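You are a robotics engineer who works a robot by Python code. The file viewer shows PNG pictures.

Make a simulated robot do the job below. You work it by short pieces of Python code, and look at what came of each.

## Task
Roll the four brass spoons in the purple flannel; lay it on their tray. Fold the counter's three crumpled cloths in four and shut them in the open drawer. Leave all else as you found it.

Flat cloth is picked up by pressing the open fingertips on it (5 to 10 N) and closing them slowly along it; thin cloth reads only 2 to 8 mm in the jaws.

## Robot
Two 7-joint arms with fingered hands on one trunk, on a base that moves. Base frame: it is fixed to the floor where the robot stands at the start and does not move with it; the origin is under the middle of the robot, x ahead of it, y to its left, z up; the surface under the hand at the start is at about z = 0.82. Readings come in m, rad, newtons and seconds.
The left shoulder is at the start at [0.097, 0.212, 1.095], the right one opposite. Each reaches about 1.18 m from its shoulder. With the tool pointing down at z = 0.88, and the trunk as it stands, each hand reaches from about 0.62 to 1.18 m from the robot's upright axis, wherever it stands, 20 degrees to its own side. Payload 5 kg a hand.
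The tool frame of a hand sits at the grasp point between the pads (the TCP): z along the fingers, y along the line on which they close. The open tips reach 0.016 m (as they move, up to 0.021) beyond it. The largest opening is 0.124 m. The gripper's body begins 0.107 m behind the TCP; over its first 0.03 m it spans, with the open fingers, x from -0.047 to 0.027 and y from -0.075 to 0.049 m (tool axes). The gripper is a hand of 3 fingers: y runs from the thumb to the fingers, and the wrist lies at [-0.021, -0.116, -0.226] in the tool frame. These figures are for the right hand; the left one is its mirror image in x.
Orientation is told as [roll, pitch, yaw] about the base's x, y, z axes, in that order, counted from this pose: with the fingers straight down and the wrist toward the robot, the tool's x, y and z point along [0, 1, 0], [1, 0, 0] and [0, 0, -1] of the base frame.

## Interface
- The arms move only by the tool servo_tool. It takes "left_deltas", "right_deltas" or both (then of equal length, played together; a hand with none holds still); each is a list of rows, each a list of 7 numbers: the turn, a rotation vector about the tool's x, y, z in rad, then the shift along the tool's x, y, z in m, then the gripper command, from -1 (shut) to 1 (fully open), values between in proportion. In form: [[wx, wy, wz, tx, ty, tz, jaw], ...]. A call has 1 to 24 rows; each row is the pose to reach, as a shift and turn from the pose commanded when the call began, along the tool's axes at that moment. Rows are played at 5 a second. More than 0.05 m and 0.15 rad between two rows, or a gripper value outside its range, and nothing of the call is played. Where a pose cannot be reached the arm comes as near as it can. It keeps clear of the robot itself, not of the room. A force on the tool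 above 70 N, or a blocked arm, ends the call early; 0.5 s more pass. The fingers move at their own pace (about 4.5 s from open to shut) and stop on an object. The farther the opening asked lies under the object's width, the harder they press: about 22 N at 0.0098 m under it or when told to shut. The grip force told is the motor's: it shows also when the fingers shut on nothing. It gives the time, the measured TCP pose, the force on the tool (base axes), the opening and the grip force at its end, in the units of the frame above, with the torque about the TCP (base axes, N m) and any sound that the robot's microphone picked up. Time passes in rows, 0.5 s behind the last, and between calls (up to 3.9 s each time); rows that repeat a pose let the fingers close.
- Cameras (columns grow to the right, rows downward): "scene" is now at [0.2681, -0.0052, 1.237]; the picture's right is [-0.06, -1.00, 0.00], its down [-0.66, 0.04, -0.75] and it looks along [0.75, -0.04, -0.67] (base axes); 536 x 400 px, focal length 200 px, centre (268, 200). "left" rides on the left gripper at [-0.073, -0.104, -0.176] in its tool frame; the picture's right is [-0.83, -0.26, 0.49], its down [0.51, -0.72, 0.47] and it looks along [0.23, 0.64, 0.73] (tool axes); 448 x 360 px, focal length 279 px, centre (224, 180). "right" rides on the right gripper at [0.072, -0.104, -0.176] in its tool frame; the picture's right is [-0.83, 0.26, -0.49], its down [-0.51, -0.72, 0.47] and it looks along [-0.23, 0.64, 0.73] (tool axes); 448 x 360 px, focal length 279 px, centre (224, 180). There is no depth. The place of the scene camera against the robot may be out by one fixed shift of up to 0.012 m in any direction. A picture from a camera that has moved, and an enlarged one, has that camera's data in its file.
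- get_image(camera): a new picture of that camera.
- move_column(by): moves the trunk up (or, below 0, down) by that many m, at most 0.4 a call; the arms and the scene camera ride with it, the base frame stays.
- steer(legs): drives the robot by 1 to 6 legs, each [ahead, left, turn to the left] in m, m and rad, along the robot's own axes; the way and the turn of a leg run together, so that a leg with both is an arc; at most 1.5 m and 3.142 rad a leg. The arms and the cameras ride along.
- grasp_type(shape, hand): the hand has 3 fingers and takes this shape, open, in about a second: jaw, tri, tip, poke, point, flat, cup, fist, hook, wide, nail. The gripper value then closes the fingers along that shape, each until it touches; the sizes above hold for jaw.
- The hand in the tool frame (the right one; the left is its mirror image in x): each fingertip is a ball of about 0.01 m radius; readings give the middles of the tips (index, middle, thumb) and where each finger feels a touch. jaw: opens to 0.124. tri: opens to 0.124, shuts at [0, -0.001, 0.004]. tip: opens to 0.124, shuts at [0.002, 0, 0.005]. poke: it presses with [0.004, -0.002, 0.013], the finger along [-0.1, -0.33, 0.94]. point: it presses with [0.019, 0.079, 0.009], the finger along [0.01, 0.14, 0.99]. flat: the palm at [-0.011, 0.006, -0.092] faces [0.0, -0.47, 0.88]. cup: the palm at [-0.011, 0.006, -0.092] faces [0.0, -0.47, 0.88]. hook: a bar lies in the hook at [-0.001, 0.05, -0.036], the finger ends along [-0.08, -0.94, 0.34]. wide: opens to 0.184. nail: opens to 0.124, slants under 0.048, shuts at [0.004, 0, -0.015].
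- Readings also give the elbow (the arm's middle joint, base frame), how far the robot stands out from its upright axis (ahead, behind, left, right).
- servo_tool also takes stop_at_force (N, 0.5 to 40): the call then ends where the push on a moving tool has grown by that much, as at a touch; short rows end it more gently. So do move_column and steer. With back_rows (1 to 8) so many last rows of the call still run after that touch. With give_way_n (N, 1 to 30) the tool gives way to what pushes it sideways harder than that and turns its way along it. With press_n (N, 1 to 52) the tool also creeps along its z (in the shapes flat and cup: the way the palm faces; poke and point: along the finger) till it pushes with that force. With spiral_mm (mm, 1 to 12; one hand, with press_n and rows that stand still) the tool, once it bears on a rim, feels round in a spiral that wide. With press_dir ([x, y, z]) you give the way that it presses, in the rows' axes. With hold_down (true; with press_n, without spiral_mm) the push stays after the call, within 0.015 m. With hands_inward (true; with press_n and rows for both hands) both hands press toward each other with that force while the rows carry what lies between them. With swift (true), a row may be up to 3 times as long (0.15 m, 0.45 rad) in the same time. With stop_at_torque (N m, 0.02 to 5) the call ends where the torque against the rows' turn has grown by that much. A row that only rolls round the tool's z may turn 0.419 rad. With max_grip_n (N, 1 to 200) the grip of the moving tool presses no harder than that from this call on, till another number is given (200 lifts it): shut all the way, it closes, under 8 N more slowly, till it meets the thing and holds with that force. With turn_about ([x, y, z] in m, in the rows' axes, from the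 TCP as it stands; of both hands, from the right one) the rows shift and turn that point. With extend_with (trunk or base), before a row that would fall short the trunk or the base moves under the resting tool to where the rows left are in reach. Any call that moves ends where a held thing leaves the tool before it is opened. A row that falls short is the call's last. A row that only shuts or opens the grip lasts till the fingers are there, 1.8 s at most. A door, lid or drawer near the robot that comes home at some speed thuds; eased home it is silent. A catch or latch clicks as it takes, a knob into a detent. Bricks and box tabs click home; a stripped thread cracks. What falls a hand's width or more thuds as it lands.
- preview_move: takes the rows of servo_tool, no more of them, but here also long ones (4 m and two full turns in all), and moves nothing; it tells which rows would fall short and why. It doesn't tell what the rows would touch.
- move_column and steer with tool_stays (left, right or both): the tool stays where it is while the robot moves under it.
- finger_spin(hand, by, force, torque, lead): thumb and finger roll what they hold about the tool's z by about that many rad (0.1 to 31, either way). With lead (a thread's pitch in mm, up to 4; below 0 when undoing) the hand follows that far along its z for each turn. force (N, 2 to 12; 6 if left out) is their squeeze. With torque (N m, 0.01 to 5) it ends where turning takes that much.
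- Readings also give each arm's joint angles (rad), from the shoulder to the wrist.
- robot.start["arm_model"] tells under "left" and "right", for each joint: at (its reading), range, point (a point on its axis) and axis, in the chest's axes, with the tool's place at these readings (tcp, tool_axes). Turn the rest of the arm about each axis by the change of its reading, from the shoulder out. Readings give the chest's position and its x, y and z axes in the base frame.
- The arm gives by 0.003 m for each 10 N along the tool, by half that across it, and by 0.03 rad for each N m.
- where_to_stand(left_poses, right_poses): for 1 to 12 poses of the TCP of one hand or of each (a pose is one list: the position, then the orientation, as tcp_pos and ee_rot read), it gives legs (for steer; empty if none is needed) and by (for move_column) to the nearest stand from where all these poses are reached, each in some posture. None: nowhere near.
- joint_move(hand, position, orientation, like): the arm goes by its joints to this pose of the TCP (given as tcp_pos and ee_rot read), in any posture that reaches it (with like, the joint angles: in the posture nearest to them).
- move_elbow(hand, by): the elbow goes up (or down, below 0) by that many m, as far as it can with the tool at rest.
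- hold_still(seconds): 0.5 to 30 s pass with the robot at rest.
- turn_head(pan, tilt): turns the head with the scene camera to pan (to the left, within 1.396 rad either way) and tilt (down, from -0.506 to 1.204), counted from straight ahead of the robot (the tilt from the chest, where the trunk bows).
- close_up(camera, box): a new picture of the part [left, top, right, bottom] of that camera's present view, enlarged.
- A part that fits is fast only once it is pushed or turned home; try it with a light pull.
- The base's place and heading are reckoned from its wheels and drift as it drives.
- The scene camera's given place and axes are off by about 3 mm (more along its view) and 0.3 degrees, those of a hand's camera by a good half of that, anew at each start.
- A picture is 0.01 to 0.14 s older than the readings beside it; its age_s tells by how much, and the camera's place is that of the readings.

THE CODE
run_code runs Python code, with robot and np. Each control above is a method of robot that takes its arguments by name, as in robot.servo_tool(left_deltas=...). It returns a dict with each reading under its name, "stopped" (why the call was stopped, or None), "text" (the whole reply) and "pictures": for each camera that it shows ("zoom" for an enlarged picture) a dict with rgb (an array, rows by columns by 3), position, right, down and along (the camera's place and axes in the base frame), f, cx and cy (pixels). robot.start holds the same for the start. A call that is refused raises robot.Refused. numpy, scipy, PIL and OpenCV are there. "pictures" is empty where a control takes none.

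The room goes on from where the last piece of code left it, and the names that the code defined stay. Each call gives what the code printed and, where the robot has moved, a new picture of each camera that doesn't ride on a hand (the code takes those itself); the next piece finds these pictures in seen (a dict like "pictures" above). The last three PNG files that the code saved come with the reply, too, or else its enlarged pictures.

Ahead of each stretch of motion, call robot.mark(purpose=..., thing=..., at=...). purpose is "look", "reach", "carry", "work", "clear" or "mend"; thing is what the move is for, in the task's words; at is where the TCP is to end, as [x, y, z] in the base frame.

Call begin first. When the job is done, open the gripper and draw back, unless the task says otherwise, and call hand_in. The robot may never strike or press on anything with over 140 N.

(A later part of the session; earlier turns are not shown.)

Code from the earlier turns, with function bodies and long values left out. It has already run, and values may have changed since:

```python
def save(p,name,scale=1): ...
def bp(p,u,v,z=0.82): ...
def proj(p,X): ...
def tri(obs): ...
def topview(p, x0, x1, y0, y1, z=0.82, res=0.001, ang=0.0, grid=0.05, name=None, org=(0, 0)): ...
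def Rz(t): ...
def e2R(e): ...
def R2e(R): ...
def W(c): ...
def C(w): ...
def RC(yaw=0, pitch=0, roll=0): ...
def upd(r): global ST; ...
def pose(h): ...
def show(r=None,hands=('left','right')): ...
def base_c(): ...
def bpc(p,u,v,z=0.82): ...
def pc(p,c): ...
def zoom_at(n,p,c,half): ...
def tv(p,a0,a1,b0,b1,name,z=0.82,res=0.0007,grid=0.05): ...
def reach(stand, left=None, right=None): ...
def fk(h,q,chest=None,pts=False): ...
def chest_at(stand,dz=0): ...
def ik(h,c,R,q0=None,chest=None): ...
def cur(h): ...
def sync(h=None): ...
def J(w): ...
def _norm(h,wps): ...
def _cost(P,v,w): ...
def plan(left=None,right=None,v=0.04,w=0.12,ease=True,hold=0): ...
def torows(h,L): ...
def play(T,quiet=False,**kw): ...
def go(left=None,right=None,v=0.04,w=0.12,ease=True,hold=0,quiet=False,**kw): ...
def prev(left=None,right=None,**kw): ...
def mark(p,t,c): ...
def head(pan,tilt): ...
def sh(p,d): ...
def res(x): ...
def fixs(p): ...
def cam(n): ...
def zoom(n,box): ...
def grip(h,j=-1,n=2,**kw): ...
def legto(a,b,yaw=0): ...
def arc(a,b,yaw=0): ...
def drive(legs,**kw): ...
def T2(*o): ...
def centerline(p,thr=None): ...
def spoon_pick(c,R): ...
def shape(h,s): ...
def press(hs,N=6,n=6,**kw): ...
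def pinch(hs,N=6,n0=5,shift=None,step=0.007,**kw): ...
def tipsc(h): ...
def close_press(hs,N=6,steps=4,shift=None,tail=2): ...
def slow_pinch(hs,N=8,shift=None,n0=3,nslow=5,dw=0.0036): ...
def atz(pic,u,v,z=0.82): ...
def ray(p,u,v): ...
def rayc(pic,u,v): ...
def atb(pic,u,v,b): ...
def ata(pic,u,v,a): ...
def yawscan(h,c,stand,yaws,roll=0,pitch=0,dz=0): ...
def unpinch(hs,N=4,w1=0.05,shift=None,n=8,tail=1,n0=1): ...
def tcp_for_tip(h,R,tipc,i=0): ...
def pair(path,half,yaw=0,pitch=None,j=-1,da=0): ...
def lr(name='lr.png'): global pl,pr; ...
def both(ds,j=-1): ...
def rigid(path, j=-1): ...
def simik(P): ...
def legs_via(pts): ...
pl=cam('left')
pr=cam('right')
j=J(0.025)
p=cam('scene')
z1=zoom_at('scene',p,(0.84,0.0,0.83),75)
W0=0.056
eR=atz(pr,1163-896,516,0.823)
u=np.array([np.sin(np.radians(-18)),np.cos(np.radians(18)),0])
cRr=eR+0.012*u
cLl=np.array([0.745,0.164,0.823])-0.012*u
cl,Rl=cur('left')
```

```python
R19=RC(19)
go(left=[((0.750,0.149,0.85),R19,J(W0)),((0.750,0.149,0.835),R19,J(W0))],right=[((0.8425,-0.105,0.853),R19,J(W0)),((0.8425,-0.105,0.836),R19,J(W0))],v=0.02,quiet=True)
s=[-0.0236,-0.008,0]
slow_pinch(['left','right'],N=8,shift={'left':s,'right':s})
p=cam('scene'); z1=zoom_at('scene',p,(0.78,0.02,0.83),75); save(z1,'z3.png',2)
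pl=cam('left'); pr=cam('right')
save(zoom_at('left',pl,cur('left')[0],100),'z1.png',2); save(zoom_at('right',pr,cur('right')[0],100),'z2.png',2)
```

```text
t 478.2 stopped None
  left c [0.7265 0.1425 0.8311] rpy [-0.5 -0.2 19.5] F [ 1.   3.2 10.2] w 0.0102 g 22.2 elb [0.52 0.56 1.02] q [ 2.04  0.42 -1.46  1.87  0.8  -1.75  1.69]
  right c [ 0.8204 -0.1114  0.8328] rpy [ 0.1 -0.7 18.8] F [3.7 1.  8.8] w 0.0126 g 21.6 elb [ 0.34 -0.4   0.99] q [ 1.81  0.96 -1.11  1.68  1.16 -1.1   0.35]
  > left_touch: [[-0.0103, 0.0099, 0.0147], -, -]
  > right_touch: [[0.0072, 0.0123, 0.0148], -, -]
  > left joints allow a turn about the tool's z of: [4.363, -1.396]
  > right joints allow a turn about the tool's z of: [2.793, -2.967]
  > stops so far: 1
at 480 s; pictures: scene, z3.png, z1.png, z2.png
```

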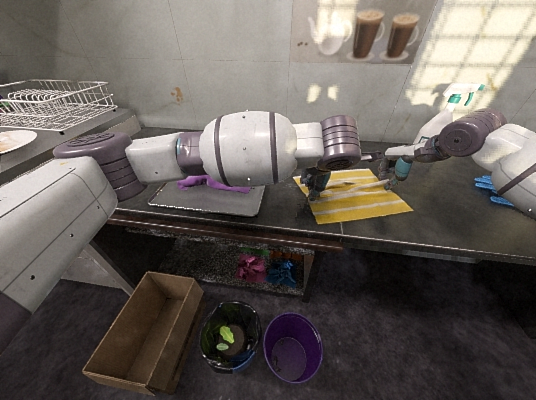

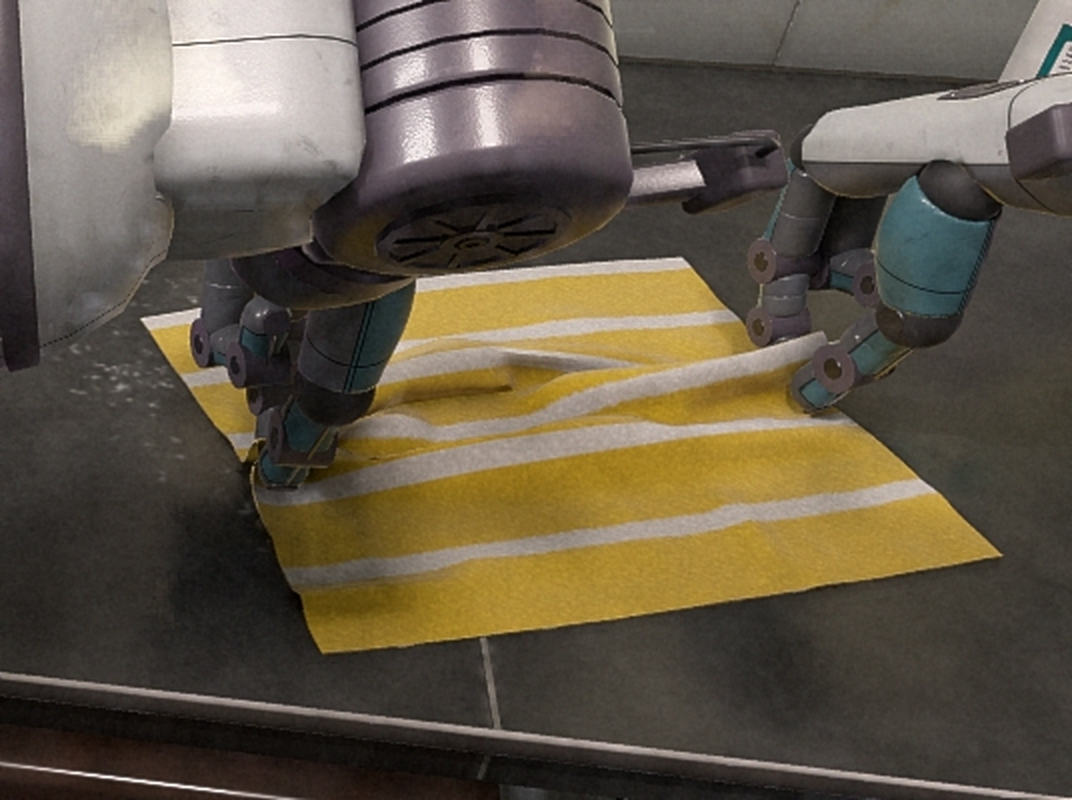

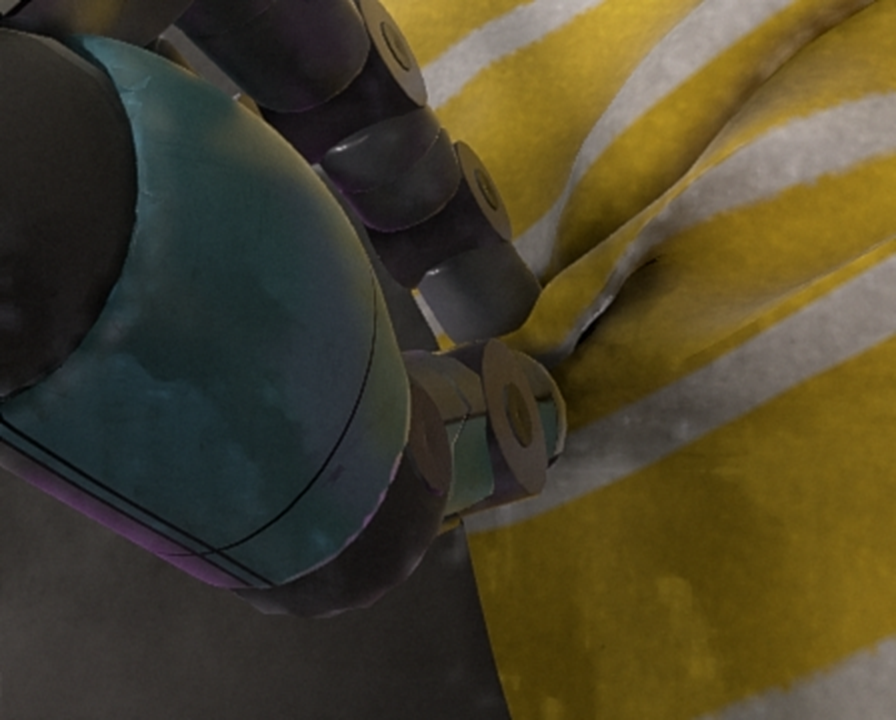

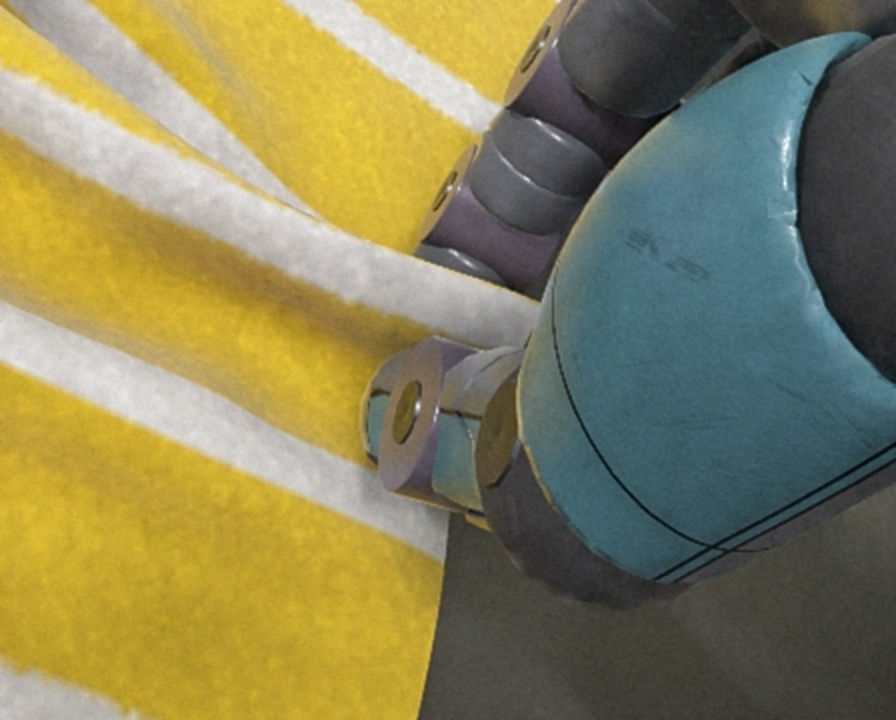

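```python
mark('work','yellow cloth',(0.70,0.17,1.0))
go(**both([(0,0,0.02),(0,0,0.055)]),v=0.018)
p=cam('scene'); z1=zoom_at('scene',p,(0.78,0.02,0.85),75); save(z1,'z3.png',2)
pl=cam('left'); pr=cam('right')
save(zoom_at('left',pl,cur('left')[0],100),'z1.png',2); save(pr,'z2.png',2)
```

```text
! off right 0.0064 0.009
t 481.3 stopped None
  left c [0.7262 0.1411 0.8813] rpy [-0.3  0.2 19.3] F [0.7 0.2 0. ] w 0.0092 g 21.9 elb [0.52 0.55 1.05] q [ 2.09  0.42 -1.42  1.87  0.86 -1.8   1.66]
  right c [ 0.8204 -0.1128  0.8815] rpy [ 0.1 -0.2 18.9] F [ 0.4 -0.1  0. ] w 0.0092 g 22.2 elb [ 0.35 -0.4   1.01] q [ 1.86  0.96 -1.08  1.68  1.2  -1.19  0.33]
  > left joints allow a turn about the tool's z of: [4.363, -1.92]
  > right joints allow a turn about the tool's z of: [2.967, -2.967]
  > stops so far: 1
at 482 s; pictures: scene, z3.png, z1.png, z2.png
```

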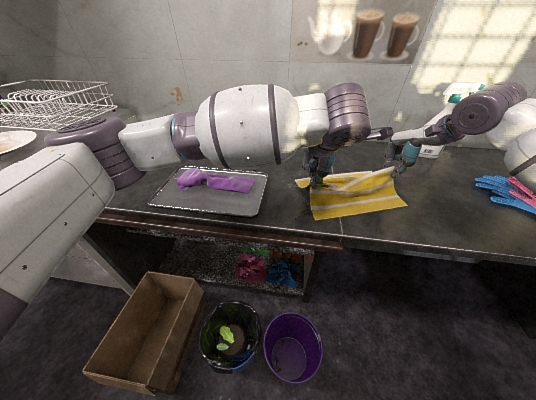

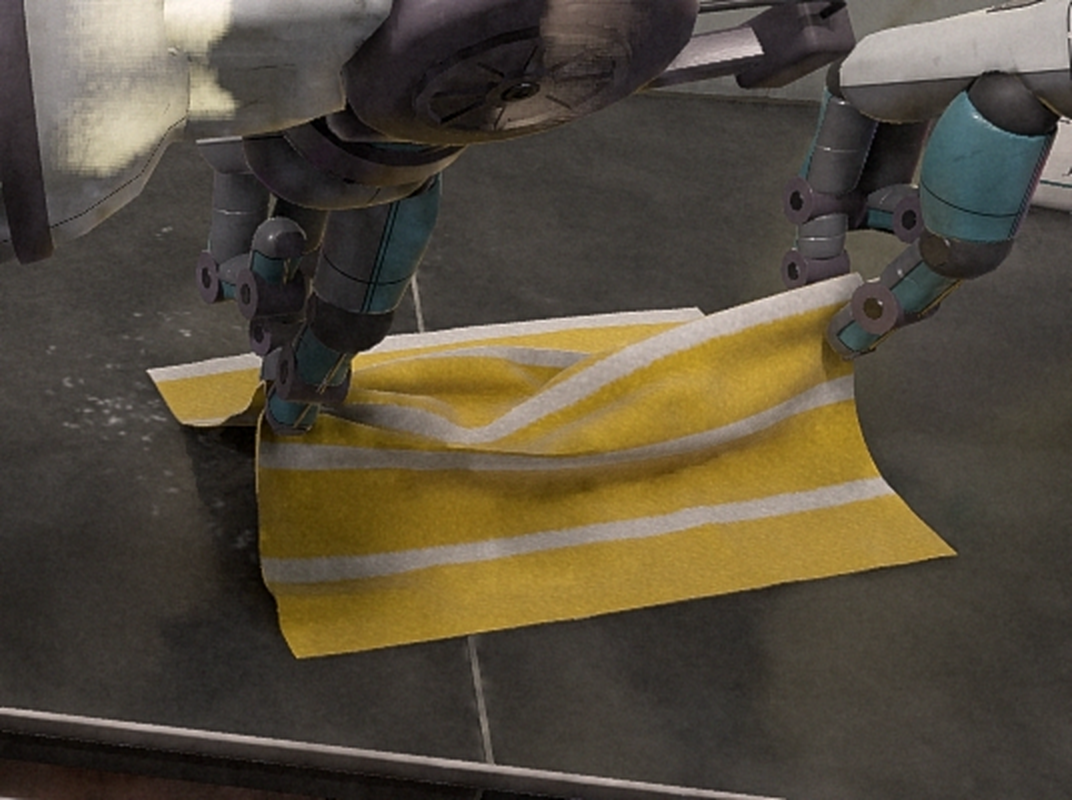

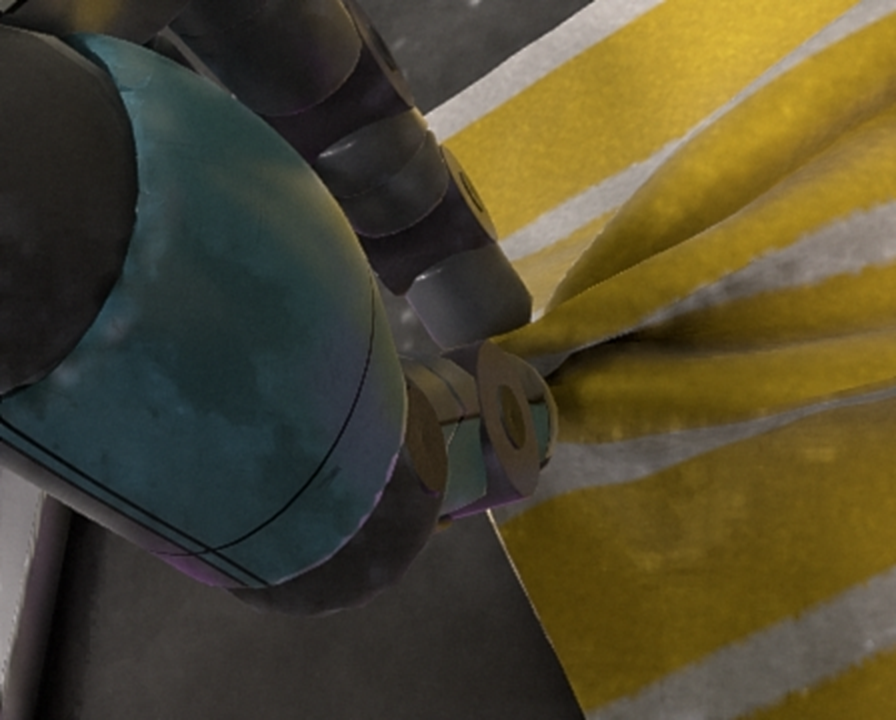

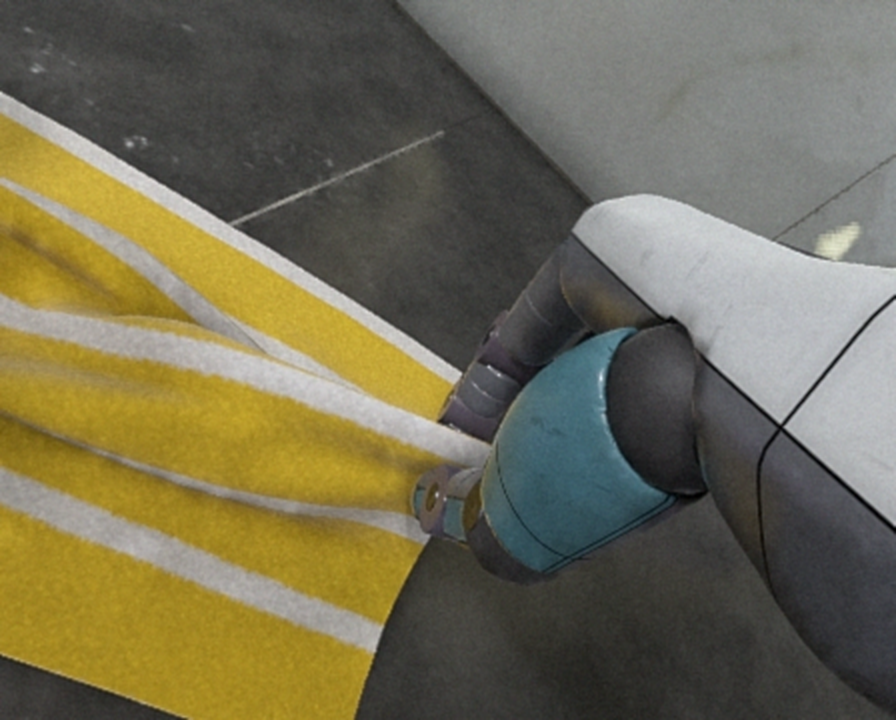

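```python
def pair2(path,half,j=-1):
    Lw=[];Rw=[]
    for a,b,z,yw,pt in path:
        u=np.array([-np.sin(np.radians(yw)),np.cos(np.radians(yw)),0]); c=np.array([a,b,z])
        Lw.append((c+half*u,RC(yw,pt),j)); Rw.append((c-half*u,RC(yw,pt),j))
    return dict(left=Lw,right=Rw)
go(**pair2([(0.765,0.02,0.935,17,0),(0.73,0.04,0.99,8,0),(0.695,0.055,1.0,1,0)],0.1375),v=0.028)
p=cam('scene'); z1=zoom_at('scene',p,(0.70,0.05,0.92),100); save(z1,'z3.png',2); lr()
```

```text
t 488.5 stopped None
  left c [0.6931 0.1919 0.9997] rpy [0.1 0.1 0.8] F [0.8 0.4 0.1] w 0.0092 g 21.5 elb [0.49 0.63 1.1 ] q [ 2.2   0.58 -1.27  2.    1.05 -1.73  1.32]
  right c [ 0.6978 -0.0825  1.0001] rpy [ 0.2 -0.1  1.1] F [0.4 0.1 0.1] w 0.0088 g 22.4 elb [ 0.33 -0.43  1.06] q [ 2.    1.04 -1.02  2.05  1.14 -1.54  0.87]
  > left joints allow a turn about the tool's z of: [4.014, -2.269]
  > right joints allow a turn about the tool's z of: [2.443, -3.665]
  > stops so far: 1
at 489 s; pictures: scene, z3.png, lr.png
```

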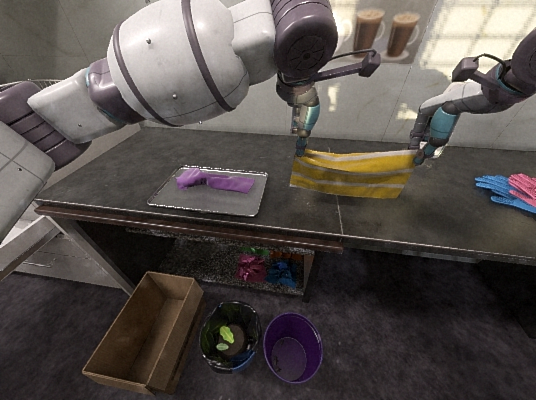

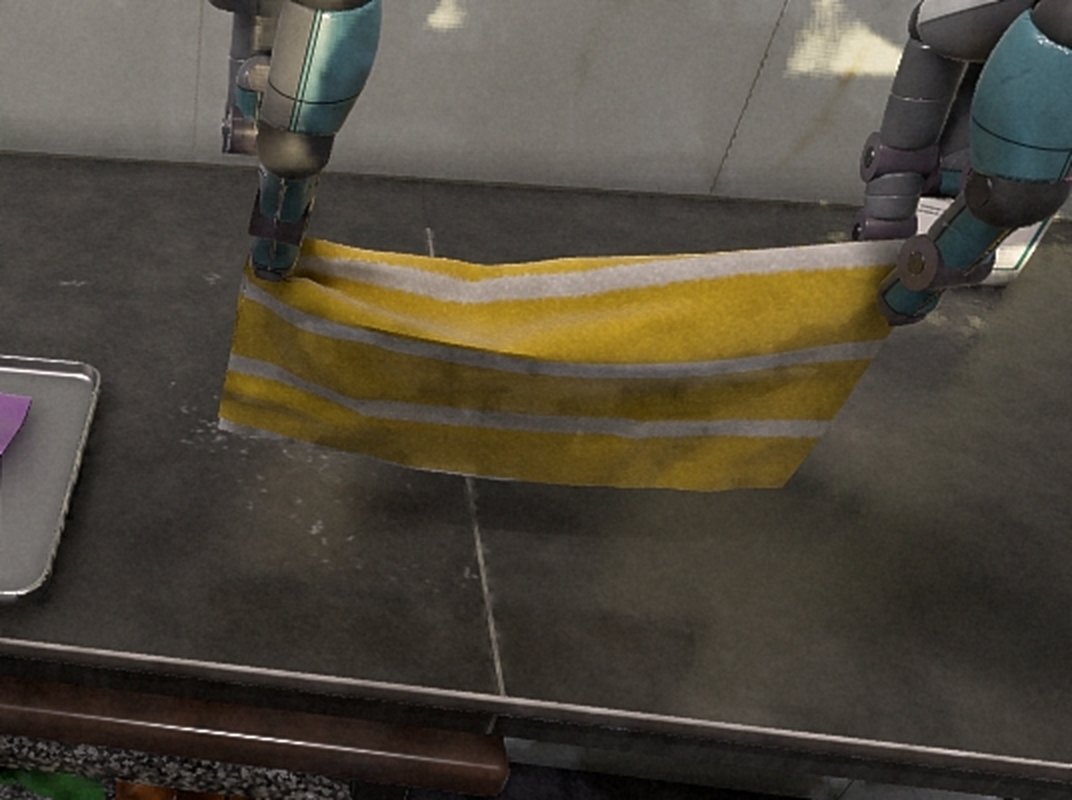

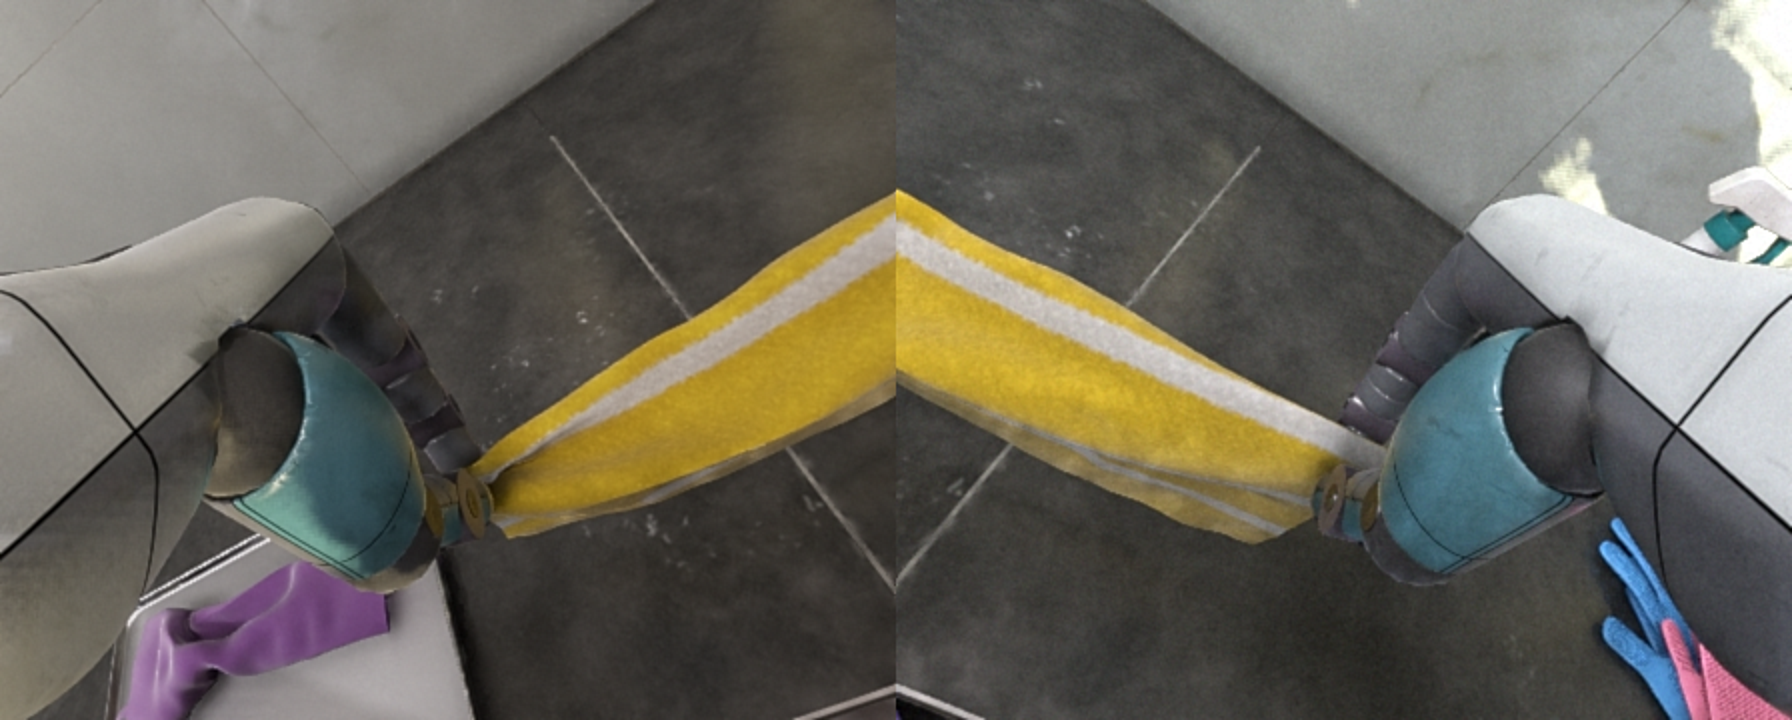

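```python
go(**pair2([(0.70,0.057,0.98,0,0),(0.722,0.06,0.95,0,0),(0.775,0.06,0.90,0,0),(0.825,0.06,0.86,0,0),(0.862,0.06,0.844,0,-15)],0.1385),v=0.022)
cl,Rl=cur('left'); cr,Rr=cur('right')
T={'left':[],'right':[]}
for k in range(1,5):
    d=np.array([0.005*k,0,0.001*k]); j=J(0.008+0.0055*k)
    T['left'].append((cl+d,Rl,j)); T['right'].append((cr+d,Rr,j))
play(T,quiet=True)
mark('reach','yellow cloth',(0.86,0.06,0.84))
go(left=[(cl+[0.028,0,0.03],Rl,J(0.04)),((0.875,0.20,0.915),RC(-40,-5),J(0.06))],right=[(cr+[0.028,0,0.03],Rr,J(0.04)),((0.82,-0.09,0.915),RC(40,-5,-5),J(0.06))],v=0.03)
p=cam('scene'); z1=zoom_at('scene',p,(0.80,0.06,0.83),60); save(z1,'z3.png',2)
tv(z1,0.65,0.95,-0.15,0.27,'tv.png',z=0.824,res=0.0005); lr()
```

```text
t 496.5 stopped None
  left c [0.8618 0.1992 0.8438] rpy [ -0.  -14.9   0.2] F [0.3 0.6 0.8] w 0.0092 g 22.1 elb [0.49 0.61 1.01] q [ 1.99  0.55 -1.43  1.74  0.55 -1.3   1.27]
  right c [ 0.8609 -0.0787  0.8437] rpy [ -0.1 -14.6  -0.1] F [0.3 0.  0.4] w 0.0088 g 21.4 elb [ 0.36 -0.39  0.98] q [ 1.78  0.91 -1.14  1.78  0.66 -1.1   0.92]
  > left joints allow a turn about the tool's z of: [3.84, -1.92]
  > right joints allow a turn about the tool's z of: [2.269, -3.491]
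  > stops so far: 1
t 500.1 stopped None
  left c [0.874  0.2    0.9145] rpy [  0.1  -5.2 -40. ] F [0.7 0.5 0.3] w 0.0585 g 0.1 elb [0.49 0.63 1.07] q [ 2.12  0.59 -1.37  1.51  1.32 -1.    0.26]
  right c [ 0.8197 -0.09    0.9155] rpy [-5.  -5.  40.1] F [ 0.7 -0.3  0.3] w 0.0576 g 0.1 elb [ 0.35 -0.41  1.03] q [ 1.94  0.98 -1.14  1.67  1.42 -1.07 -0.08]
  > left joints allow a turn about the tool's z of: [1.92, -3.142]
  > right joints allow a turn about the tool's z of: [2.967, -2.793]
  > stops so far: 1
at 500 s; pictures: scene, z3.png, tv.png, lr.png
```

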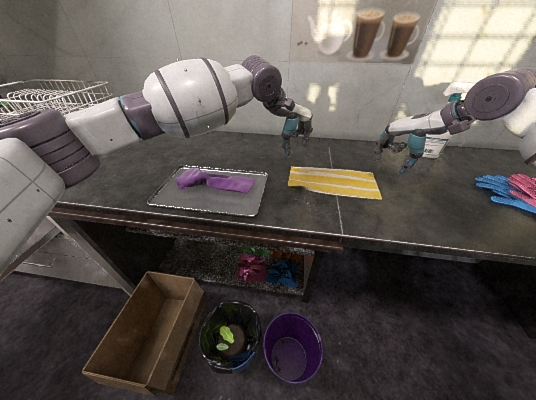

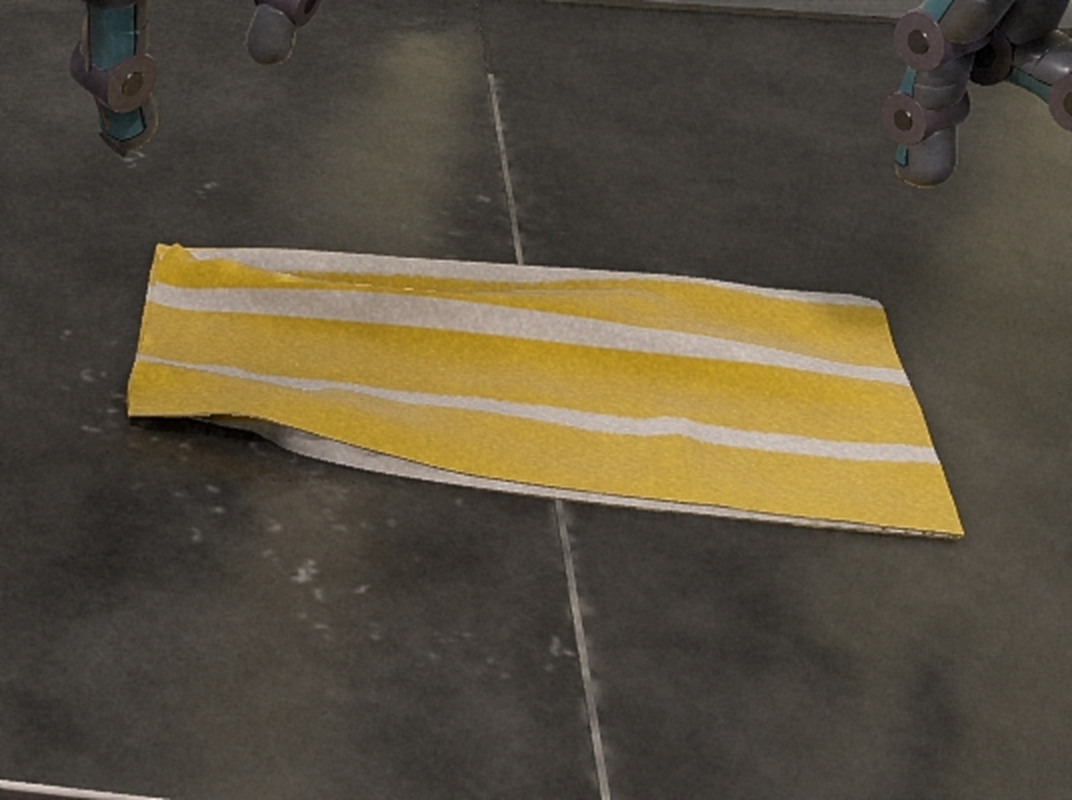

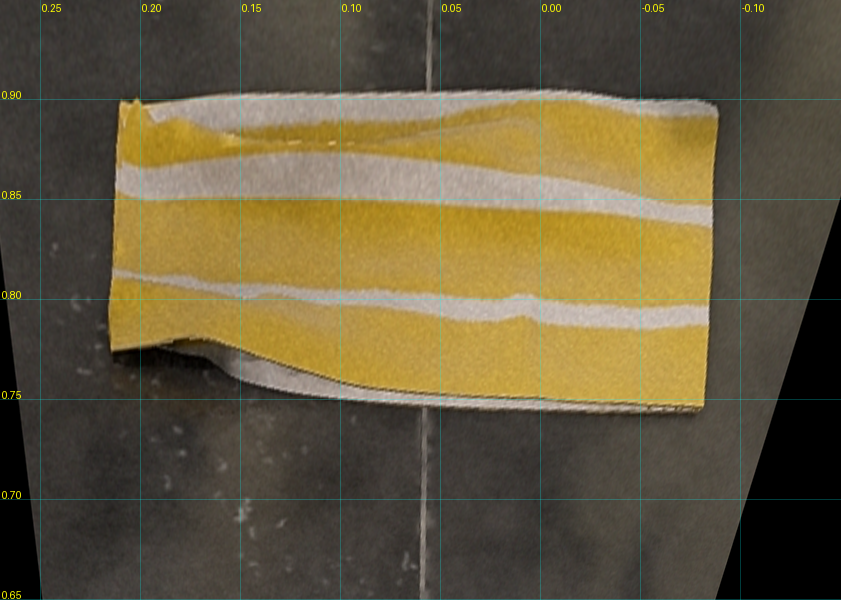

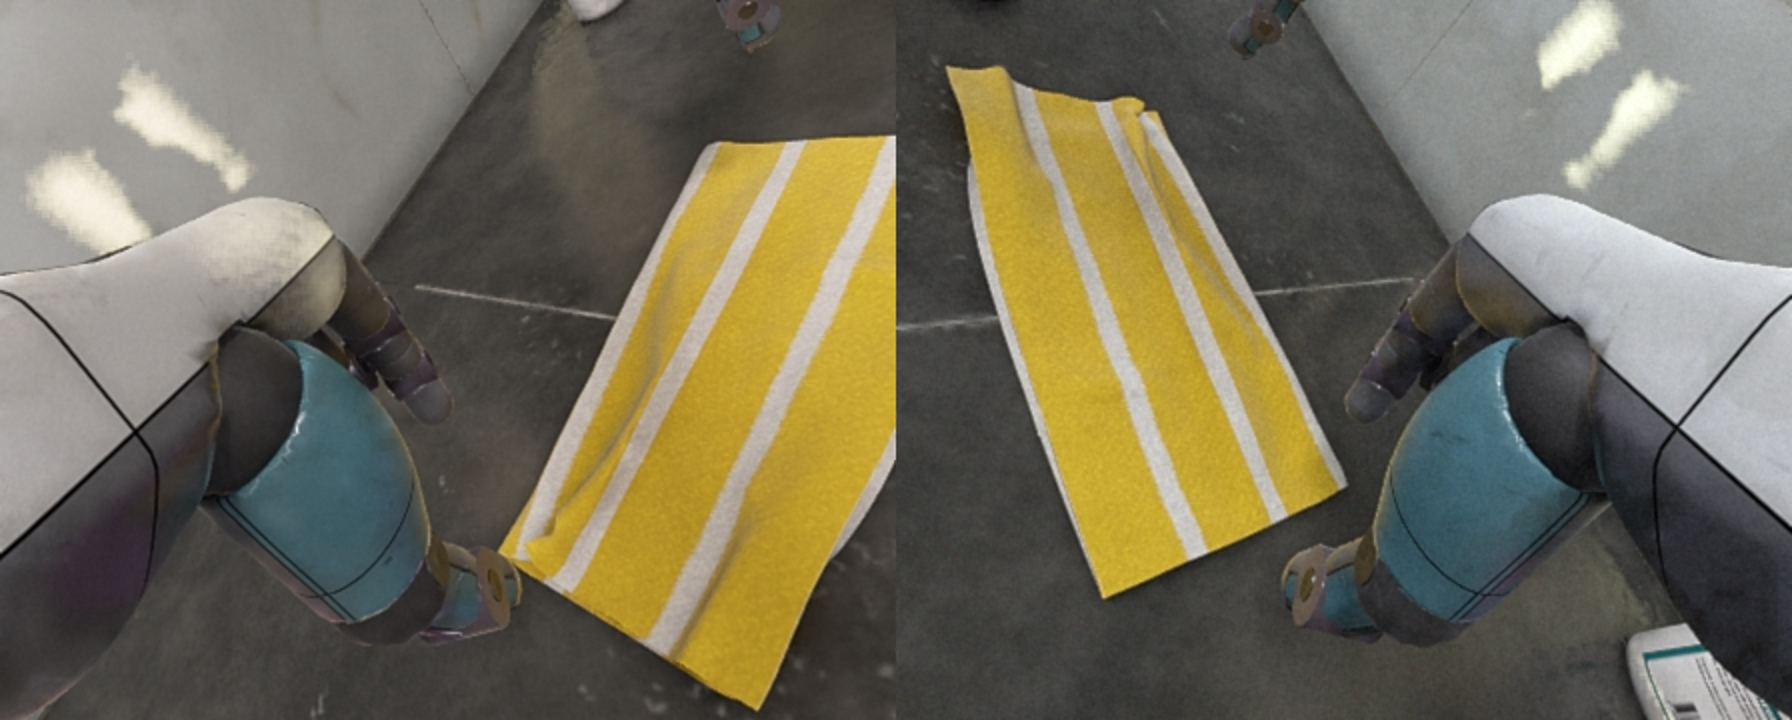

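```python
W0=0.062
RL=RC(-91,0,0); RR=RC(89,0,-20)
cL=np.array([0.873,0.063,0.838]); cR=np.array([0.769,0.065,0.838])
Lw=[((0.875,0.125,0.905),RC(-70,0,0),J(W0)),(cL+[0,0.003,0.04],RL,J(W0))]
Rw=[((0.778,-0.02,0.905),RC(68,0,-14),J(W0)),(cR+[-0.004,-0.003,0.04],RR,J(W0))]
go(left=Lw,right=Rw)
lr(); tv(pl,0.68,0.95,-0.12,0.24,'tvl.png',z=0.826,res=0.0005); tv(pr,0.68,0.95,-0.1,0.26,'tvr.png',z=0.825,res=0.0005)
```

```text
t 502.5 stopped None
  left c [0.8725 0.0657 0.8783] rpy [ -0.1  -0.1 -91.1] F [0.6 0.5 0.4] w 0.0605 g 0.0 elb [0.54 0.44 1.05] q [ 2.08  0.18 -1.27  0.93  1.8  -1.3  -0.9 ]
  right c [0.7651 0.0631 0.8775] rpy [-20.1   0.2  88.9] F [ 0.4 -0.1  0.2] w 0.061 g 0.0 elb [ 0.4  -0.36  1.01] q [ 1.9   0.82 -1.16  1.76  1.6  -1.1  -0.83]
  > left joints allow a turn about the tool's z of: [0.524, -1.396]
  > right joints allow a turn about the tool's z of: [3.316, -2.618]
  > stops so far: 1
at 503 s; pictures: scene, lr.png, tvl.png, tvr.png
```

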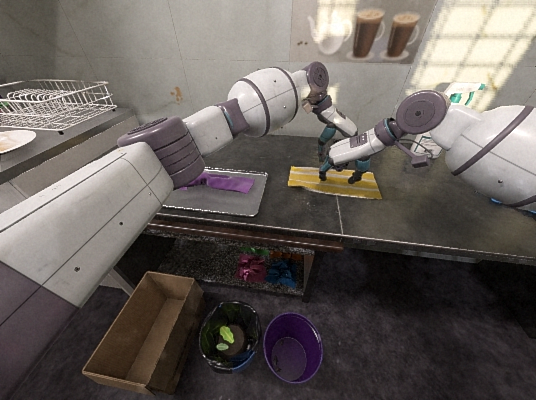

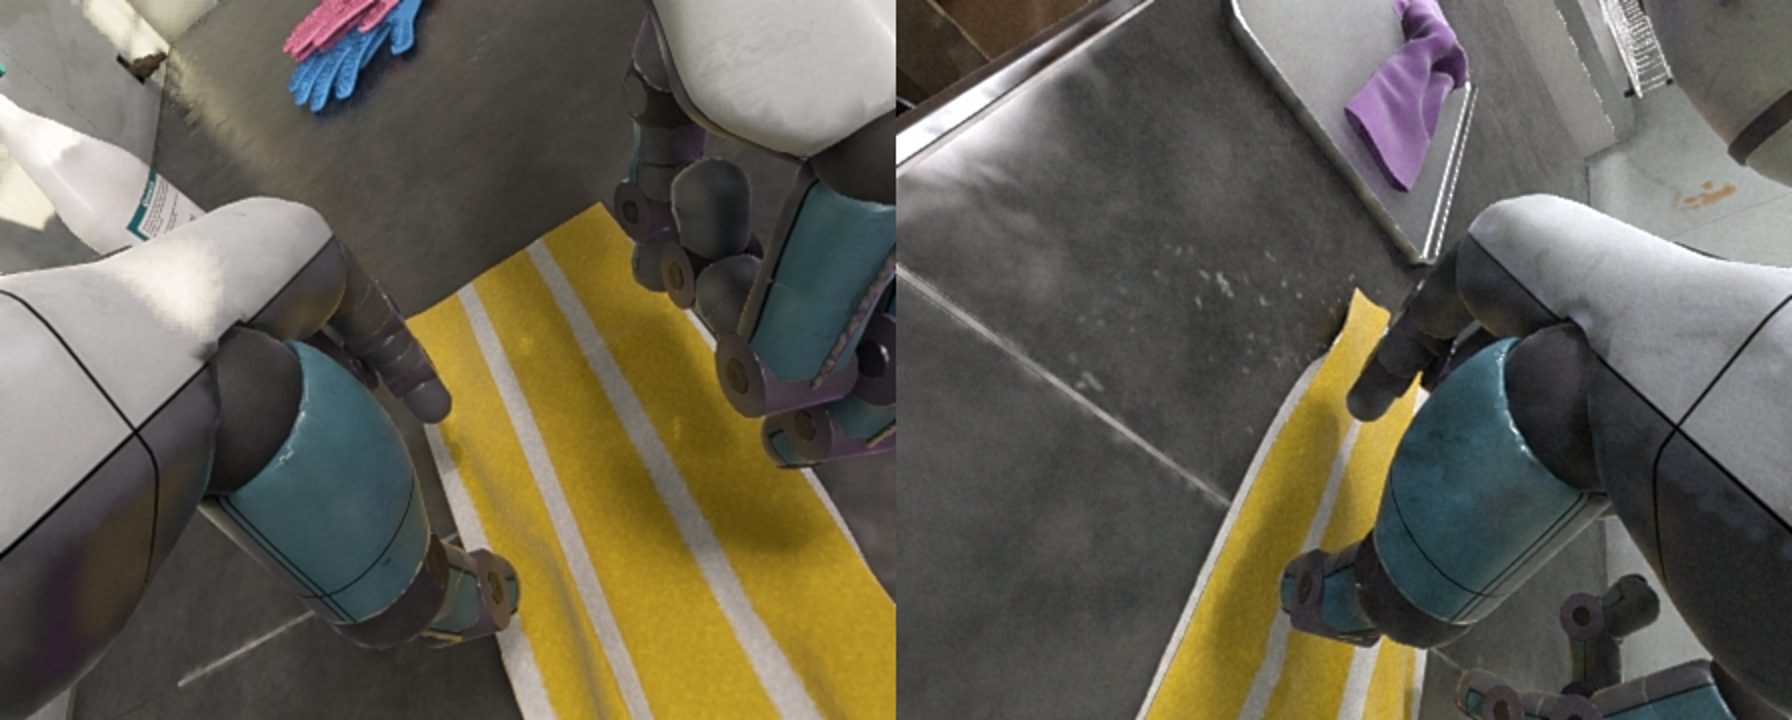

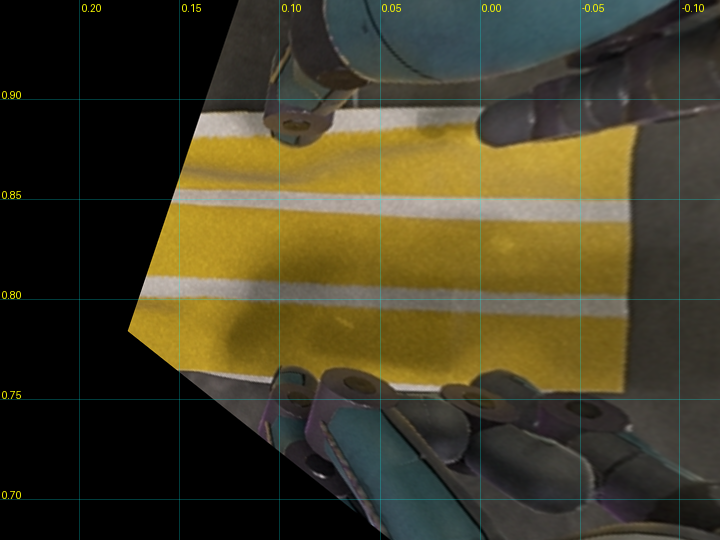

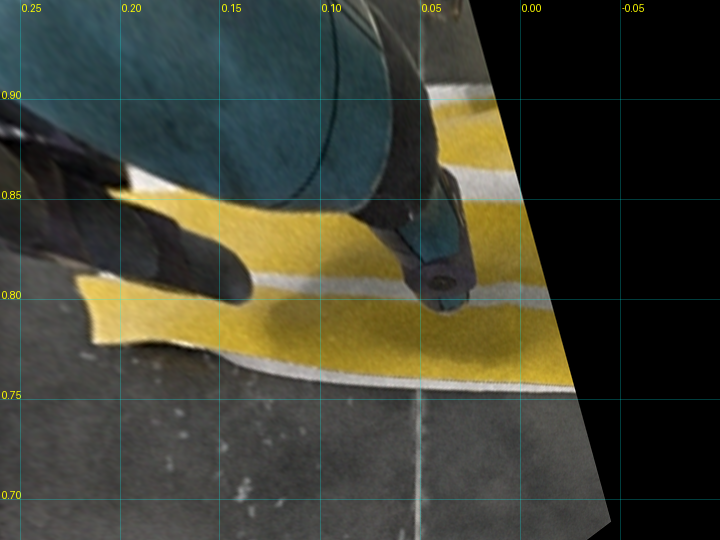

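```python
cL=np.array([0.874,0.071,0.838]); cR=np.array([0.773,0.060,0.838])
go(left=[(cL+[0,0,0.015],RL,J(W0)),(cL,RL,J(W0))],right=[(cR+[-0.002,0,0.015],RR,J(W0)),(cR+[-0.001,0,0],RR,J(W0))],v=0.02,quiet=True)
slow_pinch(['left','right'],N=8,shift={'left':[0,0.027,0],'right':[0,0.027,0]})
p=cam('scene'); z1=zoom_at('scene',p,(0.81,0.09,0.84),50); save(z1,'z3.png',2); lr()
```

```text
t 508.4 stopped None
  left c [0.873  0.0973 0.83  ] rpy [  0.2   0.1 -91.1] F [ 1.3 -1.8 10.2] w 0.0129 g 21.6 elb [0.54 0.47 1.01] q [ 2.01  0.23 -1.25  0.96  1.77 -1.29 -0.94]
  right c [0.7745 0.0855 0.8347] rpy [-20.2   0.   88.7] F [ 0.5 -2.7  8.8] w 0.0138 g 21.5 elb [ 0.41 -0.34  0.98] q [ 1.85  0.78 -1.17  1.73  1.53 -1.05 -0.83]
  > right_touch: [[0.0085, 0.0099, 0.0149], -, -]
  > left joints allow a turn about the tool's z of: [0.524, -1.396]
  > right joints allow a turn about the tool's z of: [2.443, -2.618]
  > stops so far: 1
at 509 s; pictures: scene, z3.png, lr.png
```

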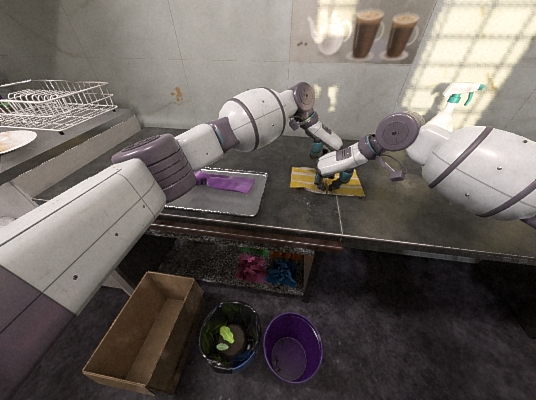

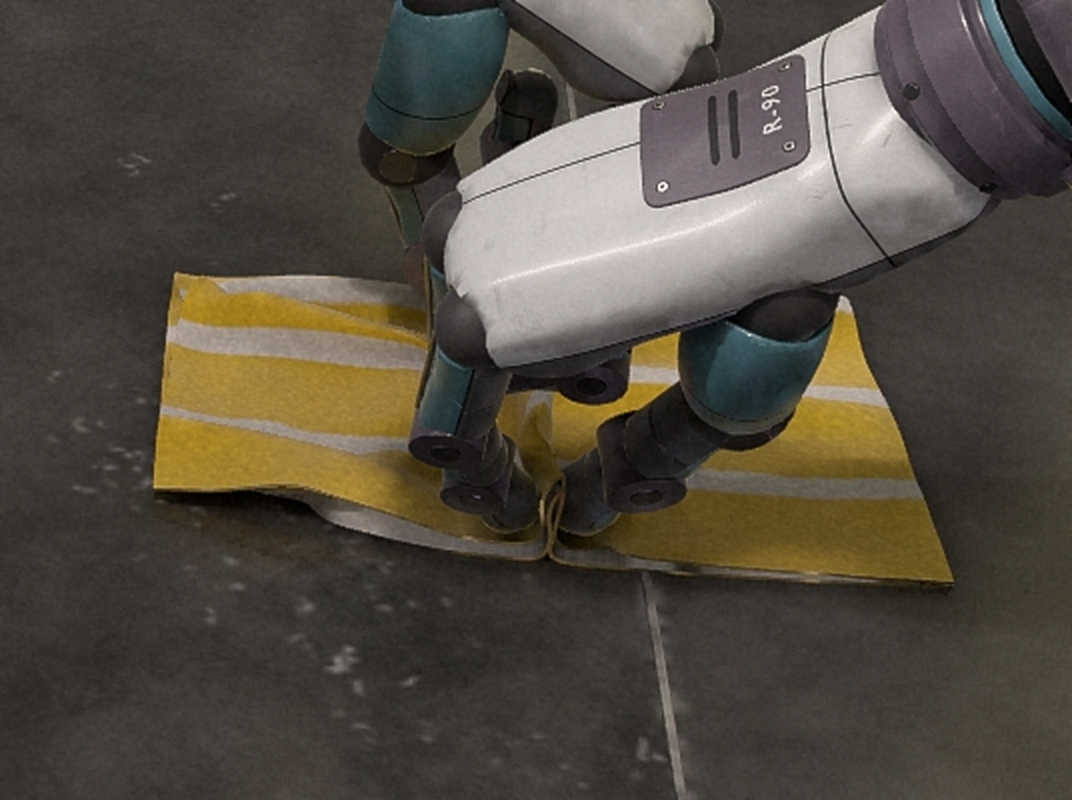

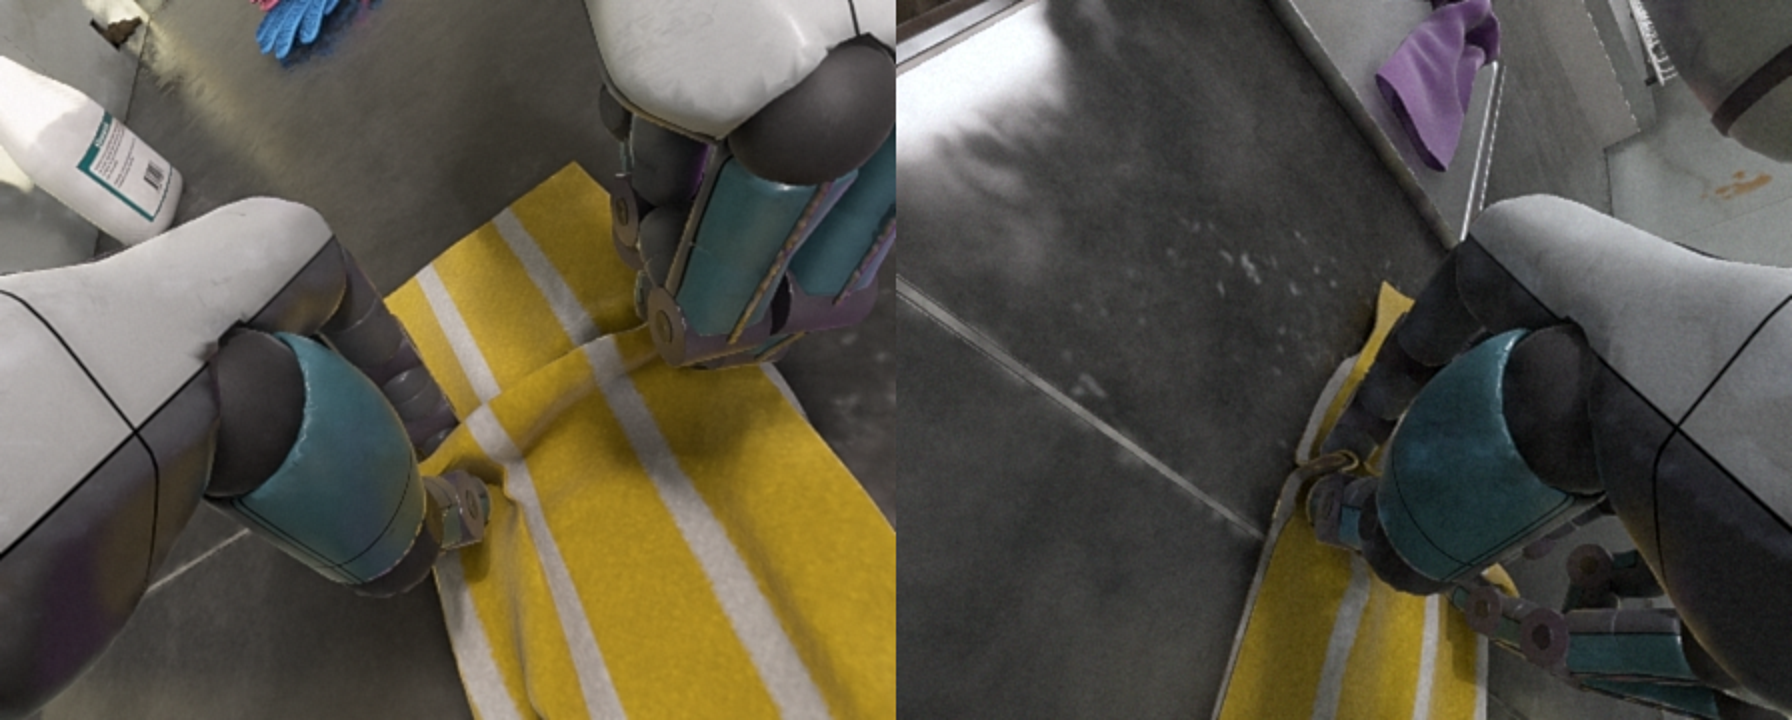

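```python
mark('work','yellow cloth',(0.80,0.13,1.09))
go(**both([(0,0,0.03),(-0.01,0.005,0.11),(-0.04,0.02,0.19),(-0.075,0.035,0.255)]),v=0.03)
p=cam('scene'); z1=zoom_at('scene',p,(0.75,0.13,1.0),60); save(z1,'z3.png',2); lr()
```

```text
! off left 0.0061 0.003
t 512.2 stopped None
  left c [0.7996 0.1328 1.0791] rpy [  0.1   0.2 -90.9] F [1.  0.4 0.1] w 0.0111 g 21.9 elb [0.53 0.53 1.13] q [ 2.24  0.36 -1.16  1.22  1.87 -1.49 -0.66]
  right c [0.7017 0.1198 1.0843] rpy [-20.    0.1  88.8] F [ 0.5 -0.   0.3] w 0.0078 g 9.6 elb [ 0.44 -0.33  1.1 ] q [ 2.16  0.74 -1.06  1.84  1.69 -1.33 -0.56]
  > left joints allow a turn about the tool's z of: [0.873, -1.396]
  > right joints allow a turn about the tool's z of: [3.316, -2.618]
  > stops so far: 1
at 513 s; pictures: scene, z3.png, lr.png
```

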